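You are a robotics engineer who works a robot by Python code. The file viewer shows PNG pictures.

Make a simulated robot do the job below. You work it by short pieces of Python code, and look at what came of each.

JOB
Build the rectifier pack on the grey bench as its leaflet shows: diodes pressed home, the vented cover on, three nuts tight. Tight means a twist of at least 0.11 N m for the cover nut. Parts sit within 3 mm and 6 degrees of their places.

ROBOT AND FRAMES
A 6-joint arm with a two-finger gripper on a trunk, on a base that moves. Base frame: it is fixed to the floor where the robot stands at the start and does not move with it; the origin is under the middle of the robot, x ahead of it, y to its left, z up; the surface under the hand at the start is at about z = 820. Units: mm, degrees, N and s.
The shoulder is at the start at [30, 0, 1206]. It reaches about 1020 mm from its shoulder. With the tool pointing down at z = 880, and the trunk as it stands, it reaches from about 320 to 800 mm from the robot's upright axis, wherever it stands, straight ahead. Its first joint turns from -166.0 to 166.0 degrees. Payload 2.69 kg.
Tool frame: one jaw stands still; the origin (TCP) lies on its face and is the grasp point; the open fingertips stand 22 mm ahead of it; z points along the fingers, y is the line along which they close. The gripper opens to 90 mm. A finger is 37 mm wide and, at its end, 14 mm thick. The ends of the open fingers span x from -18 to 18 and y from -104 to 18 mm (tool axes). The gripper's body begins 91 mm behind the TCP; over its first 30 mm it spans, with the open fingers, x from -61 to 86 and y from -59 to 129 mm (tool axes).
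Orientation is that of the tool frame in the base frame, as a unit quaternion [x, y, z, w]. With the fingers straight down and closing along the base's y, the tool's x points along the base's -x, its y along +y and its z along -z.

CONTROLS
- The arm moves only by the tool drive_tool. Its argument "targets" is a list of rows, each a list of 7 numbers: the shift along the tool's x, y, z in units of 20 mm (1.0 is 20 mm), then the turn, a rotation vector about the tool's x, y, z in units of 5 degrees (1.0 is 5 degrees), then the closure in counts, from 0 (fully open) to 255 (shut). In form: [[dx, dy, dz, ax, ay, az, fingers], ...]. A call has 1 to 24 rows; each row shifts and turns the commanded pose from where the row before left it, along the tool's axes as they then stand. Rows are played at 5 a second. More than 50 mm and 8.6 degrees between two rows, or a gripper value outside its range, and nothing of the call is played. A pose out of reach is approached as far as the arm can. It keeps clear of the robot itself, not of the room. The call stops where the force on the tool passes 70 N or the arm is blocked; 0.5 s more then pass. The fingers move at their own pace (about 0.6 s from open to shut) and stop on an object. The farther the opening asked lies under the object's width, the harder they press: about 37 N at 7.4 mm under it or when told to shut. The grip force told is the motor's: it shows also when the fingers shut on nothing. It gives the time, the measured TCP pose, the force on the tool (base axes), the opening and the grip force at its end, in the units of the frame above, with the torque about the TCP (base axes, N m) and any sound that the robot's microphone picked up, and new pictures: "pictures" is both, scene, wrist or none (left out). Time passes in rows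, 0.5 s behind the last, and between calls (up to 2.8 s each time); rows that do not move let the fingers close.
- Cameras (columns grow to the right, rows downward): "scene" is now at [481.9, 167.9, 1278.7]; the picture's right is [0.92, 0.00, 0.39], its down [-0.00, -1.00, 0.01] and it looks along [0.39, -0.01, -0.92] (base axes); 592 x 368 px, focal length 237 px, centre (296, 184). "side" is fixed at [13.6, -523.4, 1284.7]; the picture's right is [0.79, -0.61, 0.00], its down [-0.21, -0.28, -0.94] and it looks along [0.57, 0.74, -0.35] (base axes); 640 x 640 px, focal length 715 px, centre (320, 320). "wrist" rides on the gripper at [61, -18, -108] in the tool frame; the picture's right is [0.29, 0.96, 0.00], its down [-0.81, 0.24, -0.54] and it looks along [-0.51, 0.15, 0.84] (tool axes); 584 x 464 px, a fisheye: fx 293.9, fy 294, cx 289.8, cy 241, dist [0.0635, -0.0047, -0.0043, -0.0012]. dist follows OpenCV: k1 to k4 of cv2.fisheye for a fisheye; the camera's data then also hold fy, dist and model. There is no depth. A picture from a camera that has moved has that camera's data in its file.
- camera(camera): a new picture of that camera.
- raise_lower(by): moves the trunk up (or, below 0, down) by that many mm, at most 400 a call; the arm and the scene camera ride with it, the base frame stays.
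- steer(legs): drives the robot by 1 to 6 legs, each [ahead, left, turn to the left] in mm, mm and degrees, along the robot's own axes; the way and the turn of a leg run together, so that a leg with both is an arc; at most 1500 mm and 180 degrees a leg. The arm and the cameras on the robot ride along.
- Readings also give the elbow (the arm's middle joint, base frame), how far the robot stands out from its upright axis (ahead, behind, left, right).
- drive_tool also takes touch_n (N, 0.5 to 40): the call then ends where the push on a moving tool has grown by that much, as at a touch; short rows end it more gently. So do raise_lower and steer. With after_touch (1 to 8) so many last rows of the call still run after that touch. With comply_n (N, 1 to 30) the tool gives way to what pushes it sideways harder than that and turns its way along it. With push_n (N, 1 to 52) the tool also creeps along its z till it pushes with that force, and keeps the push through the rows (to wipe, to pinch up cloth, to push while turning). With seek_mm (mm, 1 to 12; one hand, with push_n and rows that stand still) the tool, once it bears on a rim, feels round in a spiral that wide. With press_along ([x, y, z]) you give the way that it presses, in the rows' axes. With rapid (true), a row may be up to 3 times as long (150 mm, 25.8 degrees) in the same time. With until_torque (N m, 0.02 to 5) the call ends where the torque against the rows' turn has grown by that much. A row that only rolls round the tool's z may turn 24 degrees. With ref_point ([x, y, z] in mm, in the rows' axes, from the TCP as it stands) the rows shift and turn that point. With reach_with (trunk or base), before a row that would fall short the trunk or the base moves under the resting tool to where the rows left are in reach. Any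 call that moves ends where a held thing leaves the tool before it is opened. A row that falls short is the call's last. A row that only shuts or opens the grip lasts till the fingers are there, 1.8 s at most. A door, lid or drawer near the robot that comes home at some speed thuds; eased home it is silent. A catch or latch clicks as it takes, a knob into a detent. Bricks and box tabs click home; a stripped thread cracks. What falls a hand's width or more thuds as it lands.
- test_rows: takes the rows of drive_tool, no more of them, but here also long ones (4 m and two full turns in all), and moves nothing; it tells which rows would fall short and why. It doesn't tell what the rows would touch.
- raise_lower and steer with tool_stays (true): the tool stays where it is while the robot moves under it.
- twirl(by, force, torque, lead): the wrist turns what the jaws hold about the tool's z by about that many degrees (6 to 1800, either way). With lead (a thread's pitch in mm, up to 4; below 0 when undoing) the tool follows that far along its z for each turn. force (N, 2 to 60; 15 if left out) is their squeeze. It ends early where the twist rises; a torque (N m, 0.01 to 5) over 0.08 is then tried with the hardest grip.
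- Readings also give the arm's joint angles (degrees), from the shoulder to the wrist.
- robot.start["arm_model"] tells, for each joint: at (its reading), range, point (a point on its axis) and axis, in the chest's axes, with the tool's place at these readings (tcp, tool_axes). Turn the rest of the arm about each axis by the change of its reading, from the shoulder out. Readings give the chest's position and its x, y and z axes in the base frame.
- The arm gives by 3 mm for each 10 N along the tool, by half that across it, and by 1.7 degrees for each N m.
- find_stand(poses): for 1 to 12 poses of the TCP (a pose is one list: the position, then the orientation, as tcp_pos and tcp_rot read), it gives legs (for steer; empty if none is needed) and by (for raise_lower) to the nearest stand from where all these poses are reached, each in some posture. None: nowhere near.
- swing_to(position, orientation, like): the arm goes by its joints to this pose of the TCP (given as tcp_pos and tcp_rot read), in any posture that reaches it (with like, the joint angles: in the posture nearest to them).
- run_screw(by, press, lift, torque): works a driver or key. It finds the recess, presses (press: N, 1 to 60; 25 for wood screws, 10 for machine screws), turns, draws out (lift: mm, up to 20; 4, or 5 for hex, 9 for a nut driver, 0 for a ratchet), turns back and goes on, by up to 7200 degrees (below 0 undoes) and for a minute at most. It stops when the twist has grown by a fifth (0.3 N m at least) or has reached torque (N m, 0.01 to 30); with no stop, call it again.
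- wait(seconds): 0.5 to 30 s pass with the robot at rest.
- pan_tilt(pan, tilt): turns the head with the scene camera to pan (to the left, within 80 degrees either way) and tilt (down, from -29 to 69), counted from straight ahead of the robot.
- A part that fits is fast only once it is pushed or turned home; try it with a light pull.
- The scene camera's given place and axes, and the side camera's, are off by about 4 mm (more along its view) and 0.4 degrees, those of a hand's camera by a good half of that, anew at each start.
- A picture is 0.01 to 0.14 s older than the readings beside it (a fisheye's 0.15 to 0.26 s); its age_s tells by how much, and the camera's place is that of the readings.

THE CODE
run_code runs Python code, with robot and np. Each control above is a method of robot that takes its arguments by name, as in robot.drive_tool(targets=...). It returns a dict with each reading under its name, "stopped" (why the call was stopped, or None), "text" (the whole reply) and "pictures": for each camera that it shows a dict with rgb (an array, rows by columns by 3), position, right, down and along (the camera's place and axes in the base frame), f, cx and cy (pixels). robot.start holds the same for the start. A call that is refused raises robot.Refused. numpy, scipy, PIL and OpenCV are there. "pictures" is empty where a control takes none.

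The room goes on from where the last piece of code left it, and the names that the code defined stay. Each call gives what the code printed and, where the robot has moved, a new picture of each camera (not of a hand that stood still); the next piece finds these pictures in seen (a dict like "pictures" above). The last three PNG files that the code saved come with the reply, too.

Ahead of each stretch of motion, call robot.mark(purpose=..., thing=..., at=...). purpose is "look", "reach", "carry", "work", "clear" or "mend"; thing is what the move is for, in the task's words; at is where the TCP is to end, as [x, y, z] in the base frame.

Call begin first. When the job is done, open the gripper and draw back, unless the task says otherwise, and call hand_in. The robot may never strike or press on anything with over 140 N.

Request:
begin()

```text
The code runs in /workdir/runs/start0.
t: 0.0
tcp_pos: [445.7, 53.5, 1201.2]
tcp_rot: [0.0, 1.0, 0.0, -0.001]
contact_force: [0.2, -0.6, 0.6]
wrist_torque: [0.02, 0.01, 0.0]
finger_gap: 90.0
grasp_force: 0.1
joint angles: [-7.4, 5.7, 0.0, 116.6, 0.0, 57.7, 7.4]
elbow: [107.9, 11.8, 1602.9]
trunk travel left (down, up): [-275.0, 265.0]
robot x, y, heading: [-1.2, -2.3, 0.1]
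stands out: [520.0, 270.0, 270.0, 270.0]
chest position: [2.6, 0.6, 1206.6]
chest axes: [[1.0, 0.0, -0.0021], [0.0, 1.0, -0.0002], [0.0021, 0.0002, 1.0]]
head pan, tilt: [-22.8, 0.5]
at 0 s; pictures: scene, wrist, side
```

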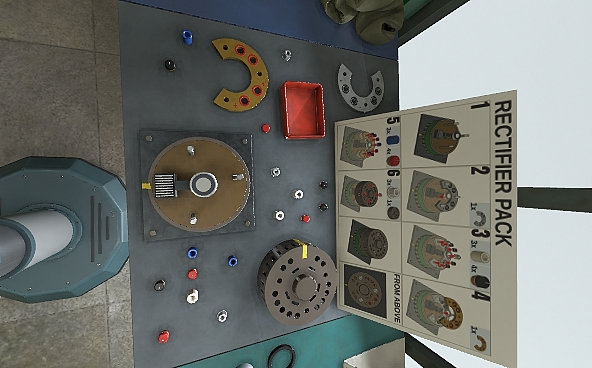

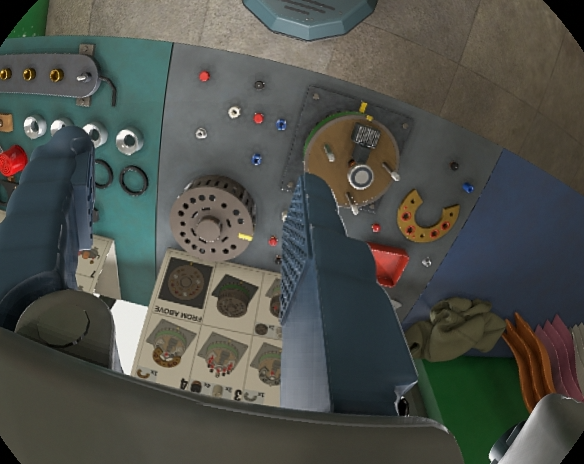

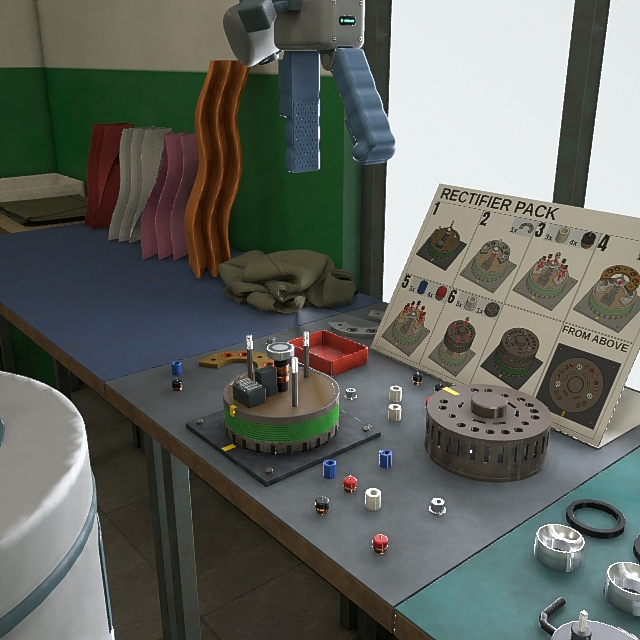

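```python
import cv2, json
from PIL import Image
print(robot.start.keys())
print({k:v for k,v in robot.start.items() if k not in('pictures','text')})
for k,p in robot.start['pictures'].items():
    print(k,{a:b for a,b in p.items() if a!='rgb'})
def crop(p,box,s,name,rot=0):
    im=Image.fromarray(p['rgb'] if isinstance(p,dict) else p).crop(box)
    im=im.resize((int(im.width*s),int(im.height*s)),Image.BICUBIC)
    if rot: im=im.rotate(rot,expand=True)
    im.save(name)
P0=robot.start['pictures']
crop(P0['scene'],(325,80,525,368),5,'a.png',90)
crop(P0['side'],(370,175,640,455),4.5,'b.png')
crop(P0['scene'],(120,0,400,368),4,'c.png',90)
```

```text
dict_keys(['stopped', 'text', 't', 'tcp_pos', 'tcp_rot', 'contact_force', 'wrist_torque', 'finger_gap', 'grasp_force', 'joint angles', 'elbow', 'trunk travel left (down, up)', 'robot x, y, heading', 'stands out', 'chest position', 'chest axes', 'head pan, tilt', 'pictures', 'arm_model'])
{'stopped': None, 't': 0.0, 'tcp_pos': [445.7, 53.5, 1201.2], 'tcp_rot': [0.0, 1.0, 0.0, -0.001], 'contact_force': [0.2, -0.6, 0.6], 'wrist_torque': [0.02, 0.01, 0.0], 'finger_gap': 90.0, 'grasp_force': 0.1, 'joint angles': [-7.4, 5.7, 0.0, 116.6, 0.0, 57.7, 7.4], 'elbow': [107.9, 11.8, 1602.9], 'trunk travel left (down, up)': [-275.0, 265.0], 'robot x, y, heading': [-1.2, -2.3, 0.1], 'stands out': [520.0, 270.0, 270.0, 270.0], 'chest position': [2.6, 0.6, 1206.6], 'chest axes': [[1.0, 0.0, -0.0021], [0.0, 1.0, -0.0002], [0.0021, 0.0002, 1.0]], 'head pan, tilt': [-22.8, 0.5], 'arm_model': {'at': [-7.36, 5.67, 0.0, 116.61, -0.02, 57.67, 7.37], 'range': [[-164.0, 164.0], [-84.0, 118.0], [0.0, 0.0], [2.0, 147.0], [-164.0, 164.0], [-115.0, 115.0], [-172.0, 172.0]], 'point': [[27.9, -0.2, -172.4], [27.5, -0.2, 0.7], [39.2, 1.3, 121.8], [105.5, 9.9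, 400.6], [226.9, 25.6, 370.3], [440.7, 53.2, 234.8], [440.9, 53.2, 164.8]], 'axis': [[0.0021, 0.0002, -1.0], [-0.1281, 0.9918, -0.0001], [0.0, 0.0, 0.0], [-0.1281, 0.9918, -0.0001], [0.8396, 0.1084, -0.5323], [-0.1283, 0.9917, -0.0003], [0.003, 0.0001, -1.0]], 'slides': [False, False, False, False, False, False, False], 'tcp': [441.4, 53.2, -3.2], 'tool_axes': [[-1.0, 0.0, -0.003], [0.0, 1.0, 0.0001], [0.003, 0.0001, -1.0]]}}
scene {'position': array([ 481.9,  167.9, 1278.7]), 'right': array([9.221e-01, 1.000e-04, 3.870e-01]), 'down': array([-0.0036, -1.    ,  0.009 ]), 'along': array([ 0.3869, -0.0097, -0.9221]), 'f': 236.6, 'cx': 296.0, 'cy': 184.0, 'age_s': 0.091}
wrist {'position': array([ 386.5,   34.2, 1308.2]), 'right': array([-0.2882,  0.9576, -0.0016]), 'down': array([0.8093, 0.2445, 0.5342]), 'along': array([ 0.5119,  0.1527, -0.8453]), 'f': 293.9, 'cx': 289.8, 'cy': 241.0, 'fy': 294.0, 'dist': array([ 0.0635, -0.0047, -0.0043, -0.0012]), 'model': 'fisheye', 'age_s': 0.181}
side {'position': array([  13.6, -523.4, 1284.7]), 'right': array([ 0.793 , -0.6092,  0.    ]), 'down': array([-0.212 , -0.276 , -0.9375]), 'along': array([ 0.5711,  0.7435, -0.348 ]), 'f': 715.4, 'cx': 320.0, 'cy': 320.0, 'age_s': 0.089}
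at 0 s; pictures: a.png, b.png, c.png
```

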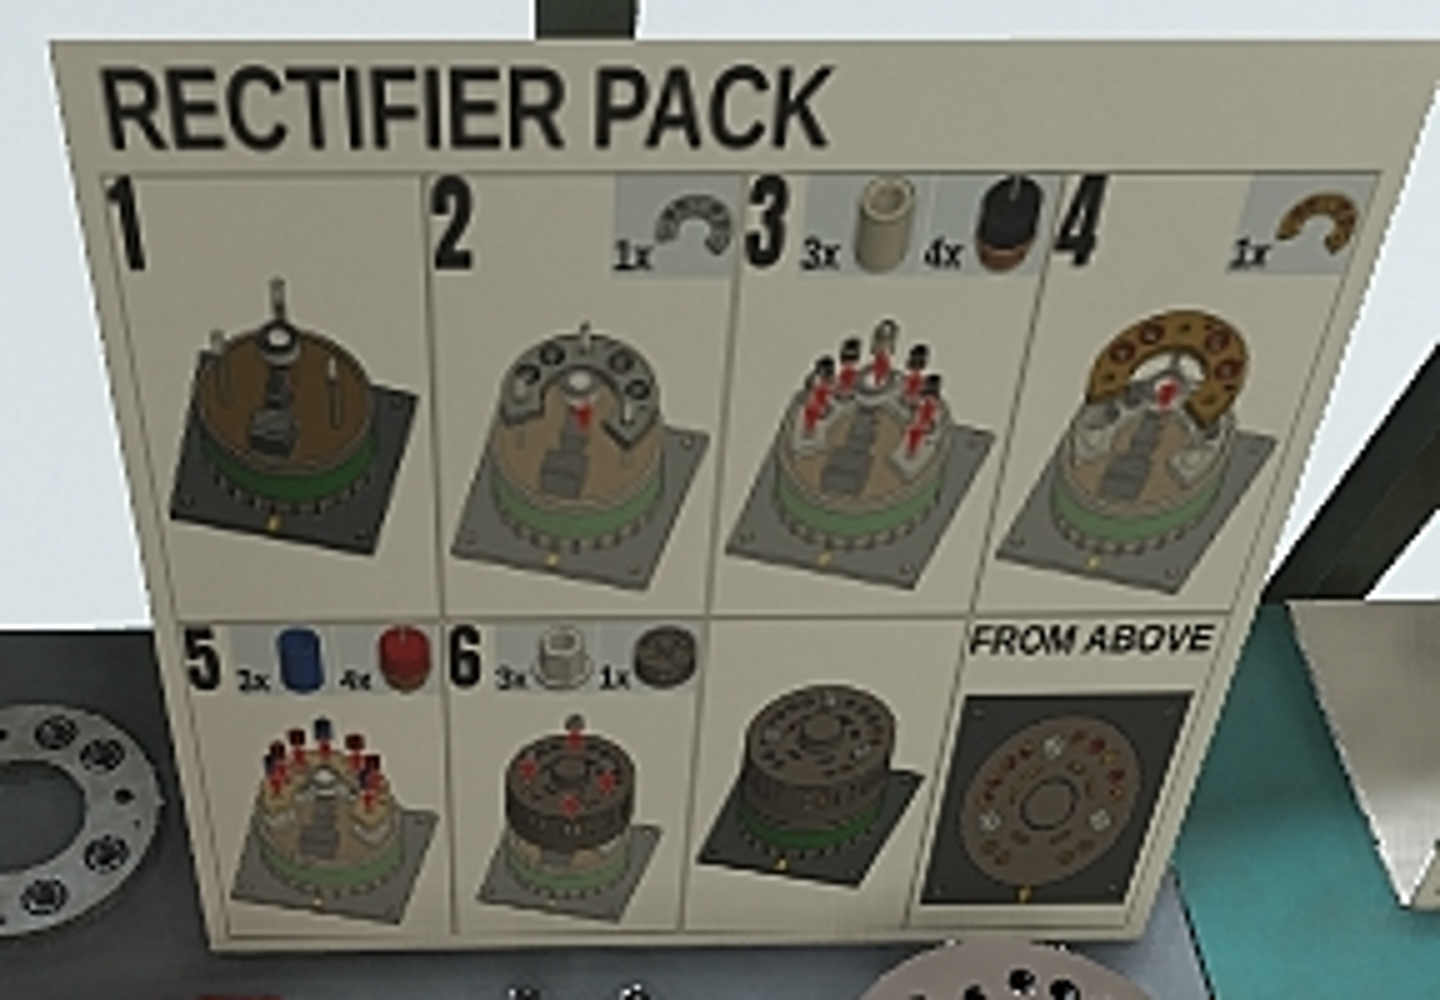

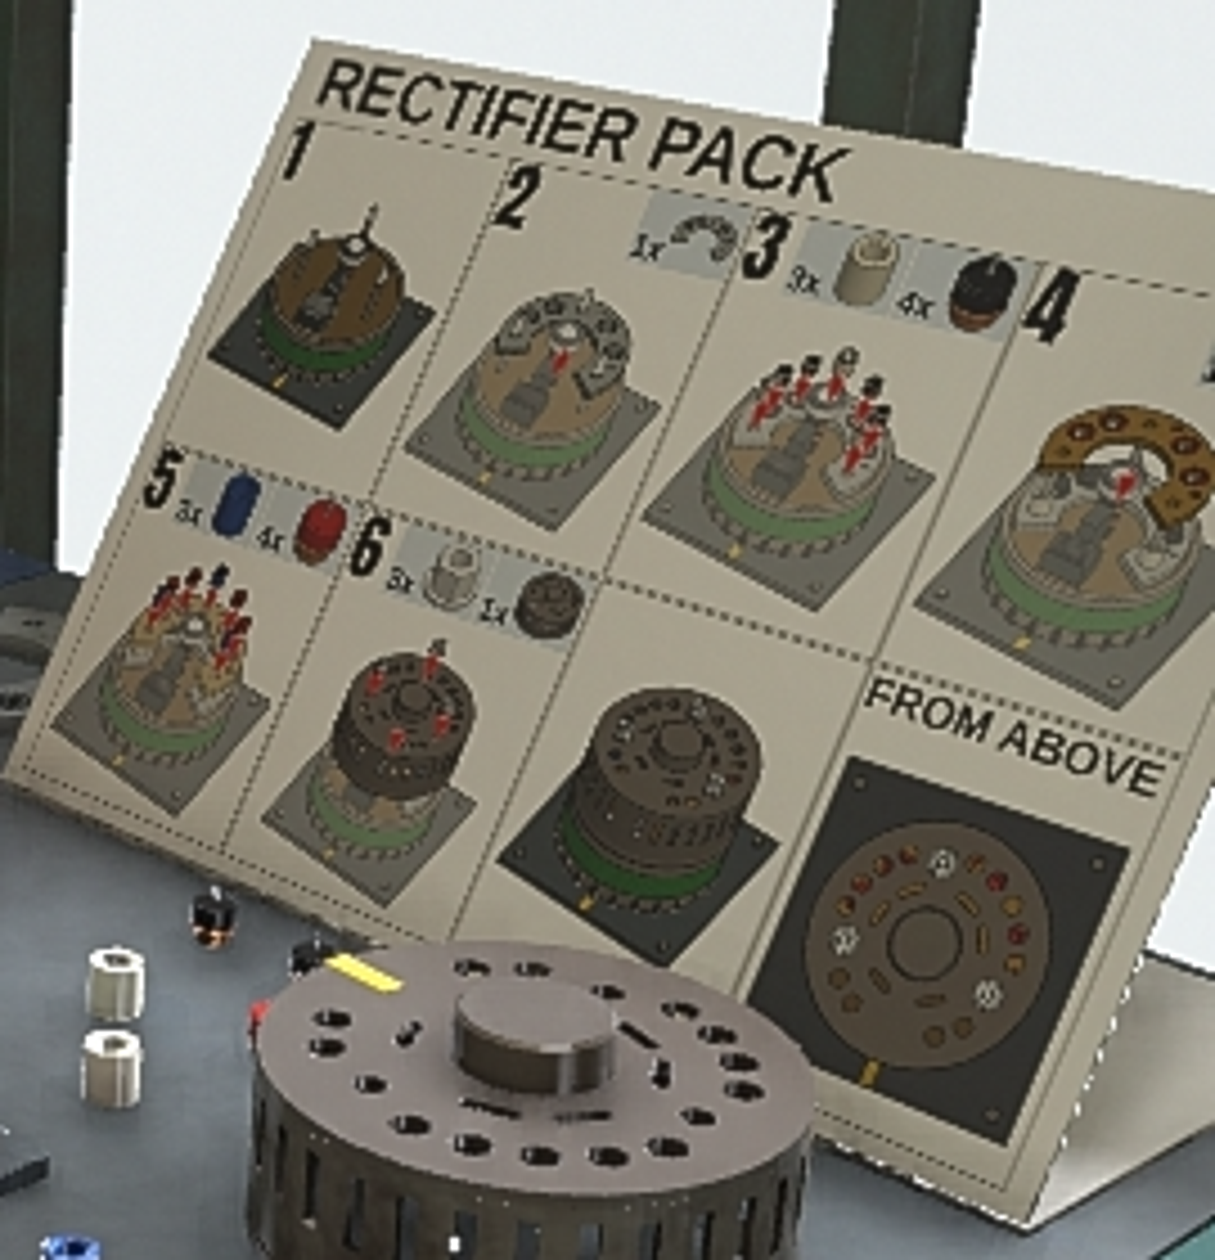

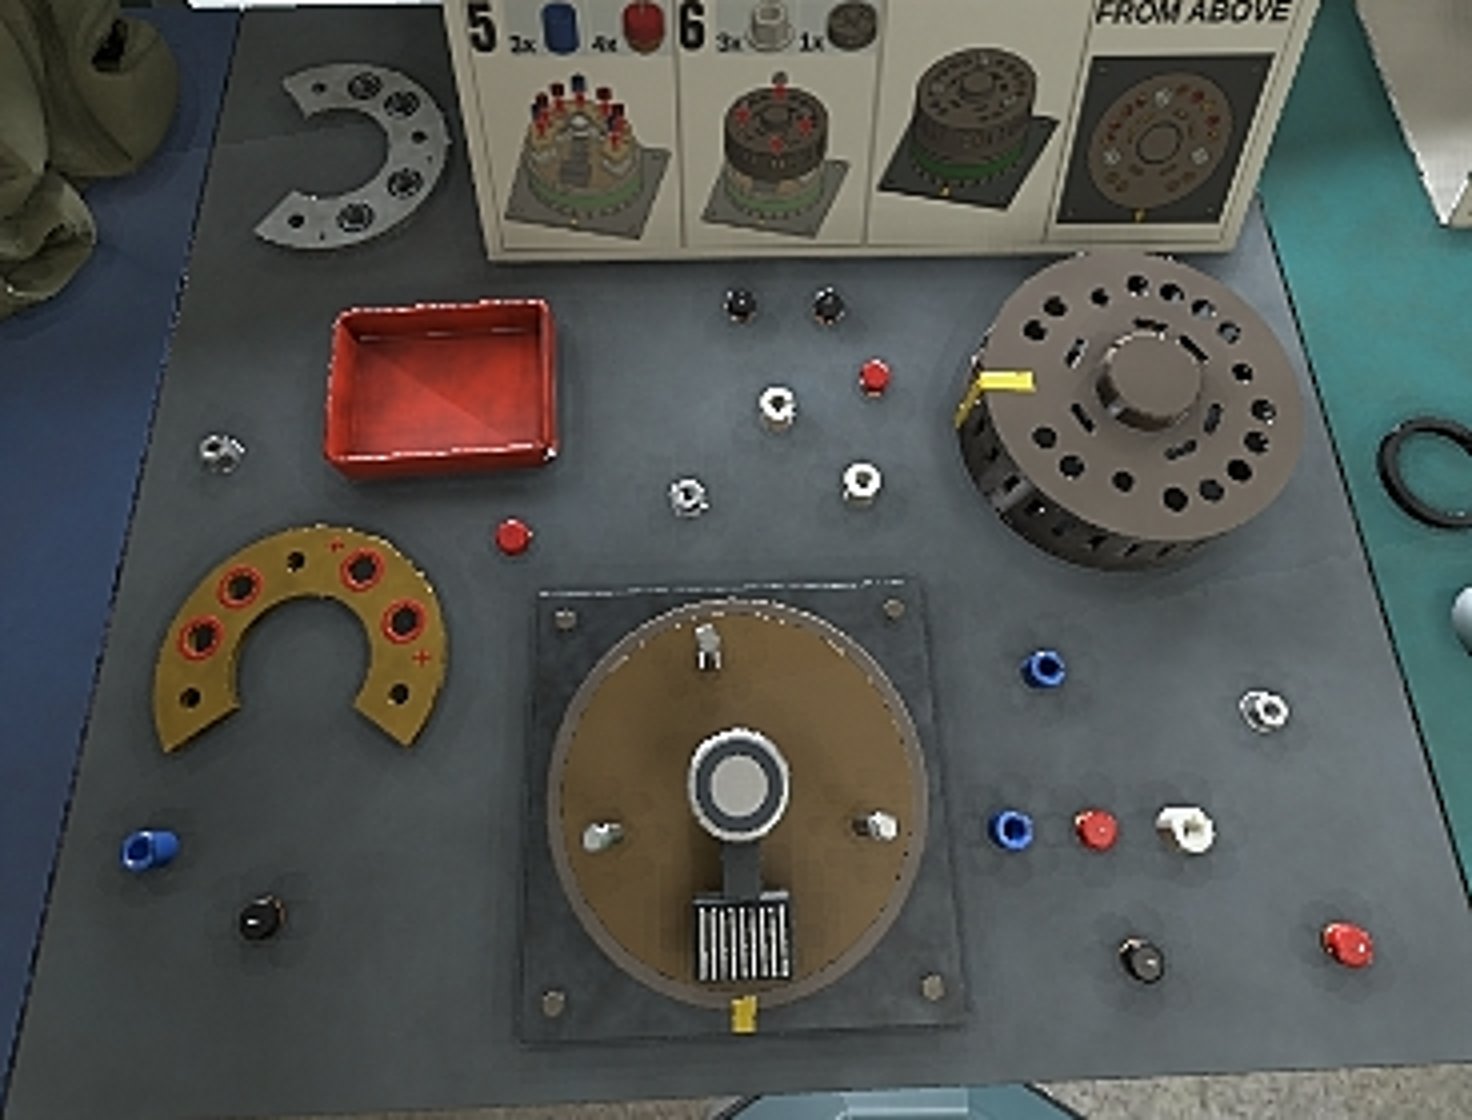

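```python
crop(P0['side'],(160,310,400,500),6,'a.png')
crop(P0['side'],(300,360,560,570),5.5,'b.png')
crop(P0['wrist'],(160,50,500,300),4.2,'c.png')
```

```text
at 0 s; pictures: a.png, b.png, c.png
```

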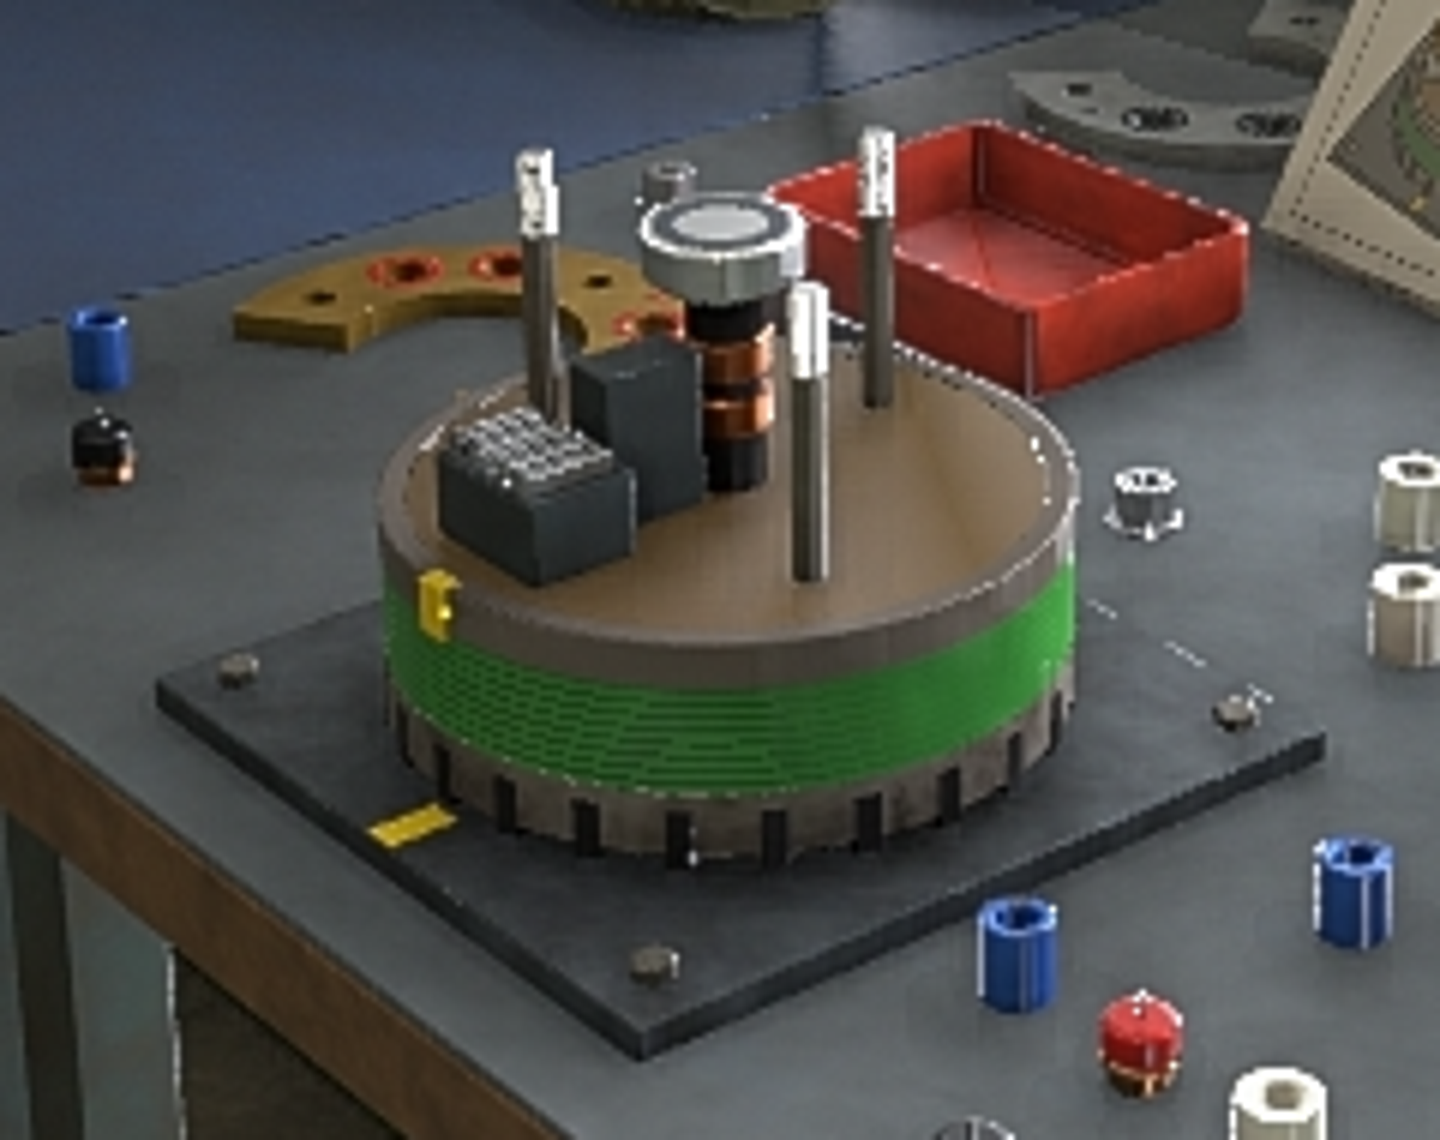

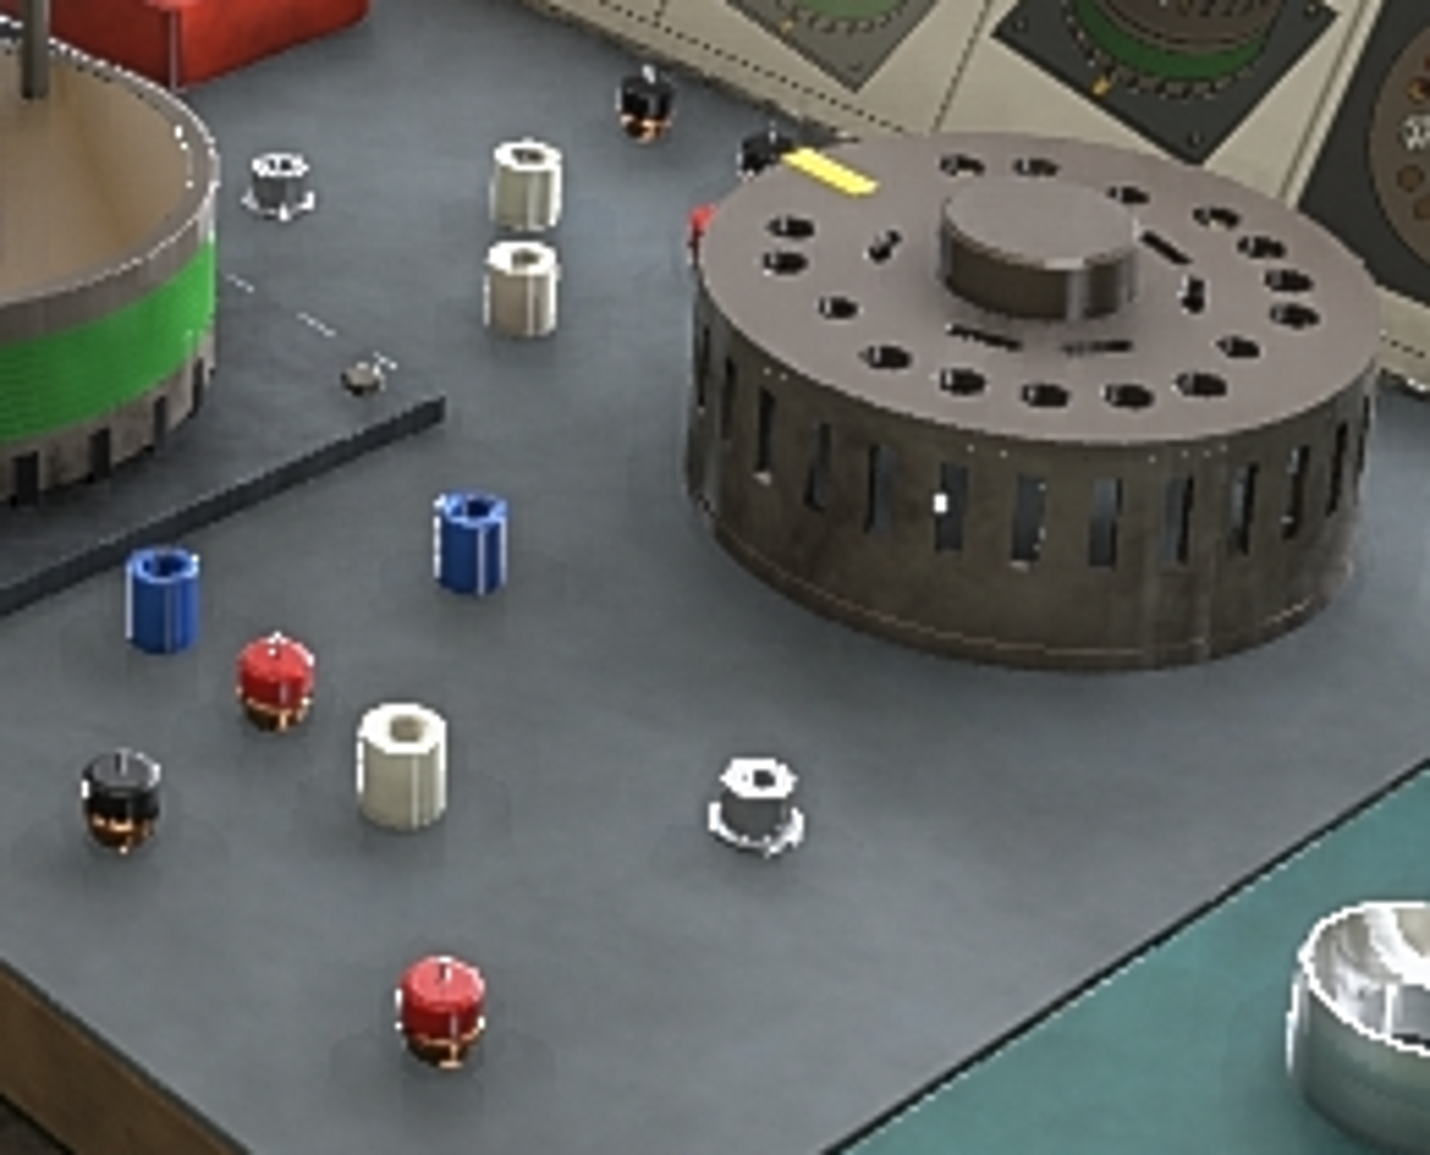

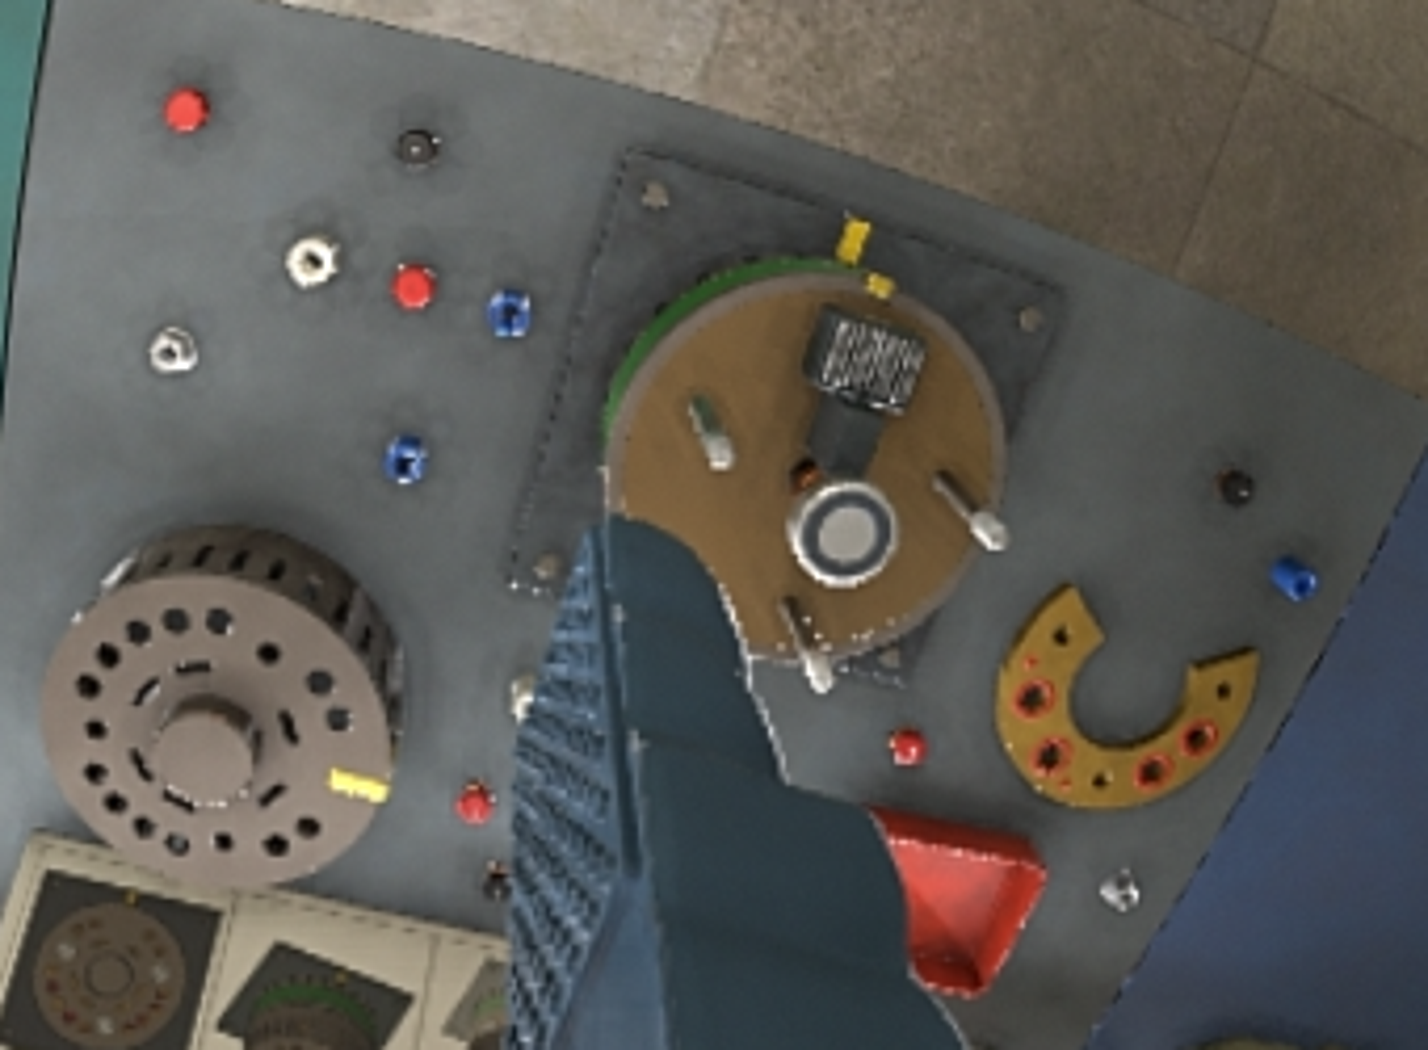

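```python
from scipy.spatial.transform import Rotation as Rot
from scipy.optimize import least_squares
np.set_printoptions(precision=2,suppress=True,linewidth=160)
def camR(p):
    M=np.array([p['right'],p['down'],p['along']],float).T
    u,s,vt=np.linalg.svd(M); return u@vt
def proj(p,X,R=None,C=None):
    R=camR(p) if R is None else R; C=np.array(p['position']) if C is None else C
    X=np.atleast_2d(np.array(X,float)); q=(X-C)@R
    if p.get('model')=='fisheye':
        r=np.hypot(q[:,0],q[:,1])+1e-12; th=np.arctan2(r,q[:,2]); k=p['dist']
        td=th*(1+k[0]*th**2+k[1]*th**4+k[2]*th**6+k[3]*th**8)
        return np.c_[p['cx']+p['f']*td*q[:,0]/r,p['cy']+p['fy']*td*q[:,1]/r]
    return np.c_[p['cx']+p['f']*q[:,0]/q[:,2],p['cy']+p['f']*q[:,1]/q[:,2]]
def ray(p,uv,R=None):
    R=camR(p) if R is None else R
    x=(uv[0]-p['cx'])/p['f']; y=(uv[1]-p['cy'])/p.get('fy',p['f'])
    if p.get('model')=='fisheye':
        td=np.hypot(x,y)+1e-12; th=td;k=p['dist']
        for _ in range(20): th=td/(1+k[0]*th**2+k[1]*th**4+k[2]*th**6+k[3]*th**8)
        d=np.array([np.sin(th)*x/td,np.sin(th)*y/td,np.cos(th)])
    else: d=np.array([x,y,1.]);d/=np.linalg.norm(d)
    return R@d
def onz(p,uv,z):
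    d=ray(p,uv);C=np.array(p['position']);return C+d*(z-C[2])/d[2]
def tri(obs):
    A=np.zeros((3,3));b=np.zeros(3)
    for p,uv in obs:
        d=ray(p,uv);M=np.eye(3)-np.outer(d,d);A+=M;b+=M@np.array(p['position'])
    X=np.linalg.solve(A,b);return X,[np.round(proj(p,X)[0]-uv,1) for p,uv in obs]
sc=lambda X,Y:np.array([120+(1120-Y)/4,X/4])
sa=lambda X,Y:np.array([160+X/6,310+Y/6])
sb=lambda X,Y:np.array([300+X/5.5,360+Y/5.5])
wc=lambda X,Y:np.array([160+X/4.2,50+Y/4.2])
O={
'R1':dict(scene=sc(1348,946),side=sb(442,980),wrist=wc(186,109)),
'K1':dict(scene=sc(1145,962),side=sb(122,772),wrist=wc(416,147)),
'W1':dict(scene=sc(1193,830),side=sb(402,724),wrist=wc(312,262)),
'R2':dict(scene=sc(1097,830),side=sb(275,657),wrist=wc(414,288)),
'B1':dict(scene=sc(1012,830),side=sb(163,563),wrist=wc(510,314)),
'B2':dict(scene=sc(1045,667),side=sb(471,507),wrist=wc(406,462)),
'N1':dict(scene=sc(1272,710),side=sb(758,778),wrist=wc(172,351)),
'W2':dict(scene=sc(862,481),side=sb(521,257)),
'W3':dict(scene=sc(777,404),side=sb(526,156)),
'N2':dict(scene=sc(687,495),side=sb(279,165)),
'R3':dict(scene=sc(874,376),wrist=wc(475,804)),
'K2':dict(scene=sc(739,303),side=sb(646,88)),
'K3':dict(scene=sc(828,304),side=sb(768,143)),
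'R4':dict(scene=sc(512,537),wrist=wc(909,748)),
'N3':dict(scene=sc(215,452),side=sa(668,172),wrist=wc(1122,893)),
'B3':dict(scene=sc(140,851),side=sa(98,318),wrist=wc(1299,582)),
'K4':dict(scene=sc(258,919),side=sa(101,425),wrist=wc(1237,488)),
'SL':dict(scene=sc(595,838),side=sa(535,154),wrist=wc(990,533)),
'SR':dict(scene=sc(882,826),side=sa(808,290),wrist=wc(718,455)),
'SF':dict(scene=sc(707,638),side=sa(877,134),wrist=wc(820,677)),
'BR':dict(scene=sc(738,785),side=sa(722,220),wrist=wc(843,533)),
'bolt1':dict(scene=sc(932,986),side=sa(653,958),wrist=wc(654,194)),
'bolt2':dict(scene=sc(553,1003),side=sa(237,664),wrist=wc(1030,318)),
'bolt3':dict(scene=sc(894,607),side=sa(1235,708),wrist=wc(546,567)),
'knob':dict(scene=sc(1152,372),side=sb(1037,222),wrist=wc(203,755)),
'gH1':dict(scene=sc(190,697),side=sa(320,298),wrist=wc(1223,690)),
'gH2':dict(scene=sc(295,560),side=sa(597,281),wrist=wc(1101,778)),
'gH3':dict(scene=sc(399,693),wrist=wc(1062,636)),
'sH1':dict(scene=sc(296,220),side=sa(1078,90)),
'sH3':dict(scene=sc(318,88),side=sa(1303,20)),
}
for k,o in O.items():
    X,r=tri([(P0[c],uv) for c,uv in o.items()]);print(k,X,r)
```

```text
R1 [426.16 -90.87 831.55] [array([-2.5,  0.4]), array([ 3.4, -0. ]), array([1., 1.])]
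K1 [420.05  -4.51 831.2 ] [array([-3. , -0.1]), array([3.6, 0.2]), array([0.7, 1.1])]
W1 [470.35 -30.98 836.57] [array([-2.6, -0.4]), array([ 3.8, -0.4]), array([0.6, 0.7])]
R2 [470.62   8.42 831.57] [array([-2.5, -0.4]), array([ 3.8, -0.3]), array([0.8, 0.6])]
B1 [470.42  46.1  835.17] [array([-2.8, -0.3]), array([3.4, 0.1]), array([0.7, 1. ])]
B2 [538.41  23.18 835.53] [array([-2.7, -0.3]), array([ 3.4, -0.3]), array([0.8, 1.2])]
N1 [520.12 -79.41 829.74] [array([-2.5, -0.6]), array([ 2.9, -0.6]), array([0. , 1.2])]
W2 [628.73 103.73 836.69] [array([-1.9, -1.1]), array([ 3. , -1.1])]
W3 [669.52 144.87 836.78] [array([-2. , -1.2]), array([ 3.1, -1.2])]
N2 [623.59 190.13 829.69] [array([-2. , -1.3]), array([ 3.1, -0.8])]
R3 [695.22  90.26 819.98] [array([-1. , -0.5]), array([-0.8,  1. ])]
K2 [731.16 163.44 832.13] [array([-1.7, -1. ]), array([ 2.5, -1.2])]
K3 [729.13 116.   834.39] [array([-1.8, -1. ]), array([ 2.7, -1.4])]
R4 [608.21 276.87 816.13] [array([-0.9, -0.7]), array([-0.9,  0.7])]
N3 [646.36 427.36 826.62] [array([-2.5, -0.5]), array([3.6, 0.5]), array([1.5, 1. ])]
B3 [462.97 419.88 831.13] [array([-3.2, -1.3]), array([3.7, 1.6]), array([1.5, 1.1])]
K4 [436.32 366.13 828.36] [array([-3.6, -1.3]), array([3.9, 1.6]), array([1.3, 1.2])]
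SL [469.61 211.38 941.99] [array([-4.3, -0.8]), array([4.4, 1.2]), array([1.9, 1.4])]
SR [473.69 117.51 942.2 ] [array([-3.5, -0. ]), array([4. , 0.6]), array([1.9, 1.1])]
SF [534.06 175.77 943.81] [array([-3.1, -0.7]), array([3.8, 0.1]), array([1.3, 0.8])]
BR [486.08 165.15 938.59] [array([-3.6, -0.7]), array([4.2, 0.5]), array([1.5, 0.9])]
bolt1 [411.23  84.44 828.32] [array([-3.2, -0.5]), array([4.2, 0.4]), array([0.9, 0.7])]
bolt2 [405.55 241.18 826.74] [array([-3.4, -1.4]), array([4., 1.]), array([0.7, 0.5])]
bolt3 [566.77  89.95 830.  ] [array([-2.7, -0.6]), array([ 4.2, -0.5]), array([1.1, 0.7])]
knob [661.92 -25.8  887.7 ] [array([-3. , -0.2]), array([ 3.3, -1. ]), array([1. , 1.5])]
gH1 [527.44 418.45 821.08] [array([-2.8, -1.4]), array([3.7, 1.1]), array([1. , 0.9])]
gH2 [590.76 379.59 823.41] [array([-3., -1.]), array([3.6, 0.7]), array([1. , 1.2])]
gH3 [533.72 325.43 809.94] [array([-0.9, -0.7]), array([-0.9,  0.5])]
sH1 [785.69 413.56 826.42] [array([-2.3, -1.5]), array([ 3.2, -0.9])]
sH3 [876.96 414.65 829.35] [array([-2.2, -1.2]), array([ 2.9, -1.3])]
at 0 s; pictures: none, as the robot has not moved
```

```python
crop(P0['side'],(200,0,420,190),6,'a.png')
crop(P0['wrist'],(0,0,584,464),2.4,'b.png')
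print(proj(P0['side'],[P0['scene']['position'],P0['wrist']['position'],robot.start['tcp_pos']]))
print(proj(P0['wrist'],[P0['scene']['position'],robot.start['tcp_pos']]))
def Rdown(yaw):  # yaw 0: tool y along base +y ; positive = ccw from above
    return Rot.from_euler('z',yaw,degrees=True)*Rot.from_quat([0,1,0,0])
for pos in [(830,340,840),(790,400,840),(731,163,840),(646,427,840),(426,-90,840)]:
    for yaw in (0,90,-90):
        r=robot.find_stand(poses=[list(pos)+list(Rdown(yaw).as_quat())]);print(pos,yaw,r['text'])
```

```text
[[274.57  60.28]
 [269.22  25.48]
 [311.1  144.85]]
[[508.83 446.06]
 [293.57 230.23]]
(830, 340, 840) 0 legs: [[225.0, 225.0, 0.0]]
by: 100.0
(830, 340, 840) 90 legs: [[225.0, 225.0, 0.0]]
by: 100.0
(830, 340, 840) -90 legs: [[225.0, 225.0, 0.0]]
by: 100.0
(790, 400, 840) 0 legs: [[225.0, 150.0, 0.0]]
by: 100.0
(790, 400, 840) 90 legs: [[225.0, 150.0, 0.0]]
by: 100.0
(790, 400, 840) -90 legs: [[225.0, 150.0, 0.0]]
by: 100.0
(731, 163, 840) 0 legs: [[150.0, 0.0, 0.0]]
by: 0.0
(731, 163, 840) 90 legs: [[150.0, 0.0, 0.0]]
by: 0.0
(731, 163, 840) -90 legs: [[150.0, 0.0, 0.0]]
by: 0.0
(646, 427, 840) 0 legs: [[150.0, 75.0, 0.0]]
by: 0.0
(646, 427, 840) 90 legs: [[150.0, 75.0, 0.0]]
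by: 0.0
(646, 427, 840) -90 legs: [[150.0, 75.0, 0.0]]
by: 0.0
(426, -90, 840) 0 legs: []
by: 0.0
(426, -90, 840) 90 legs: []
by: 0.0
(426, -90, 840) -90 legs: []
by: 0.0
at 0 s; pictures: scene, wrist, side, a.png, b.png
```

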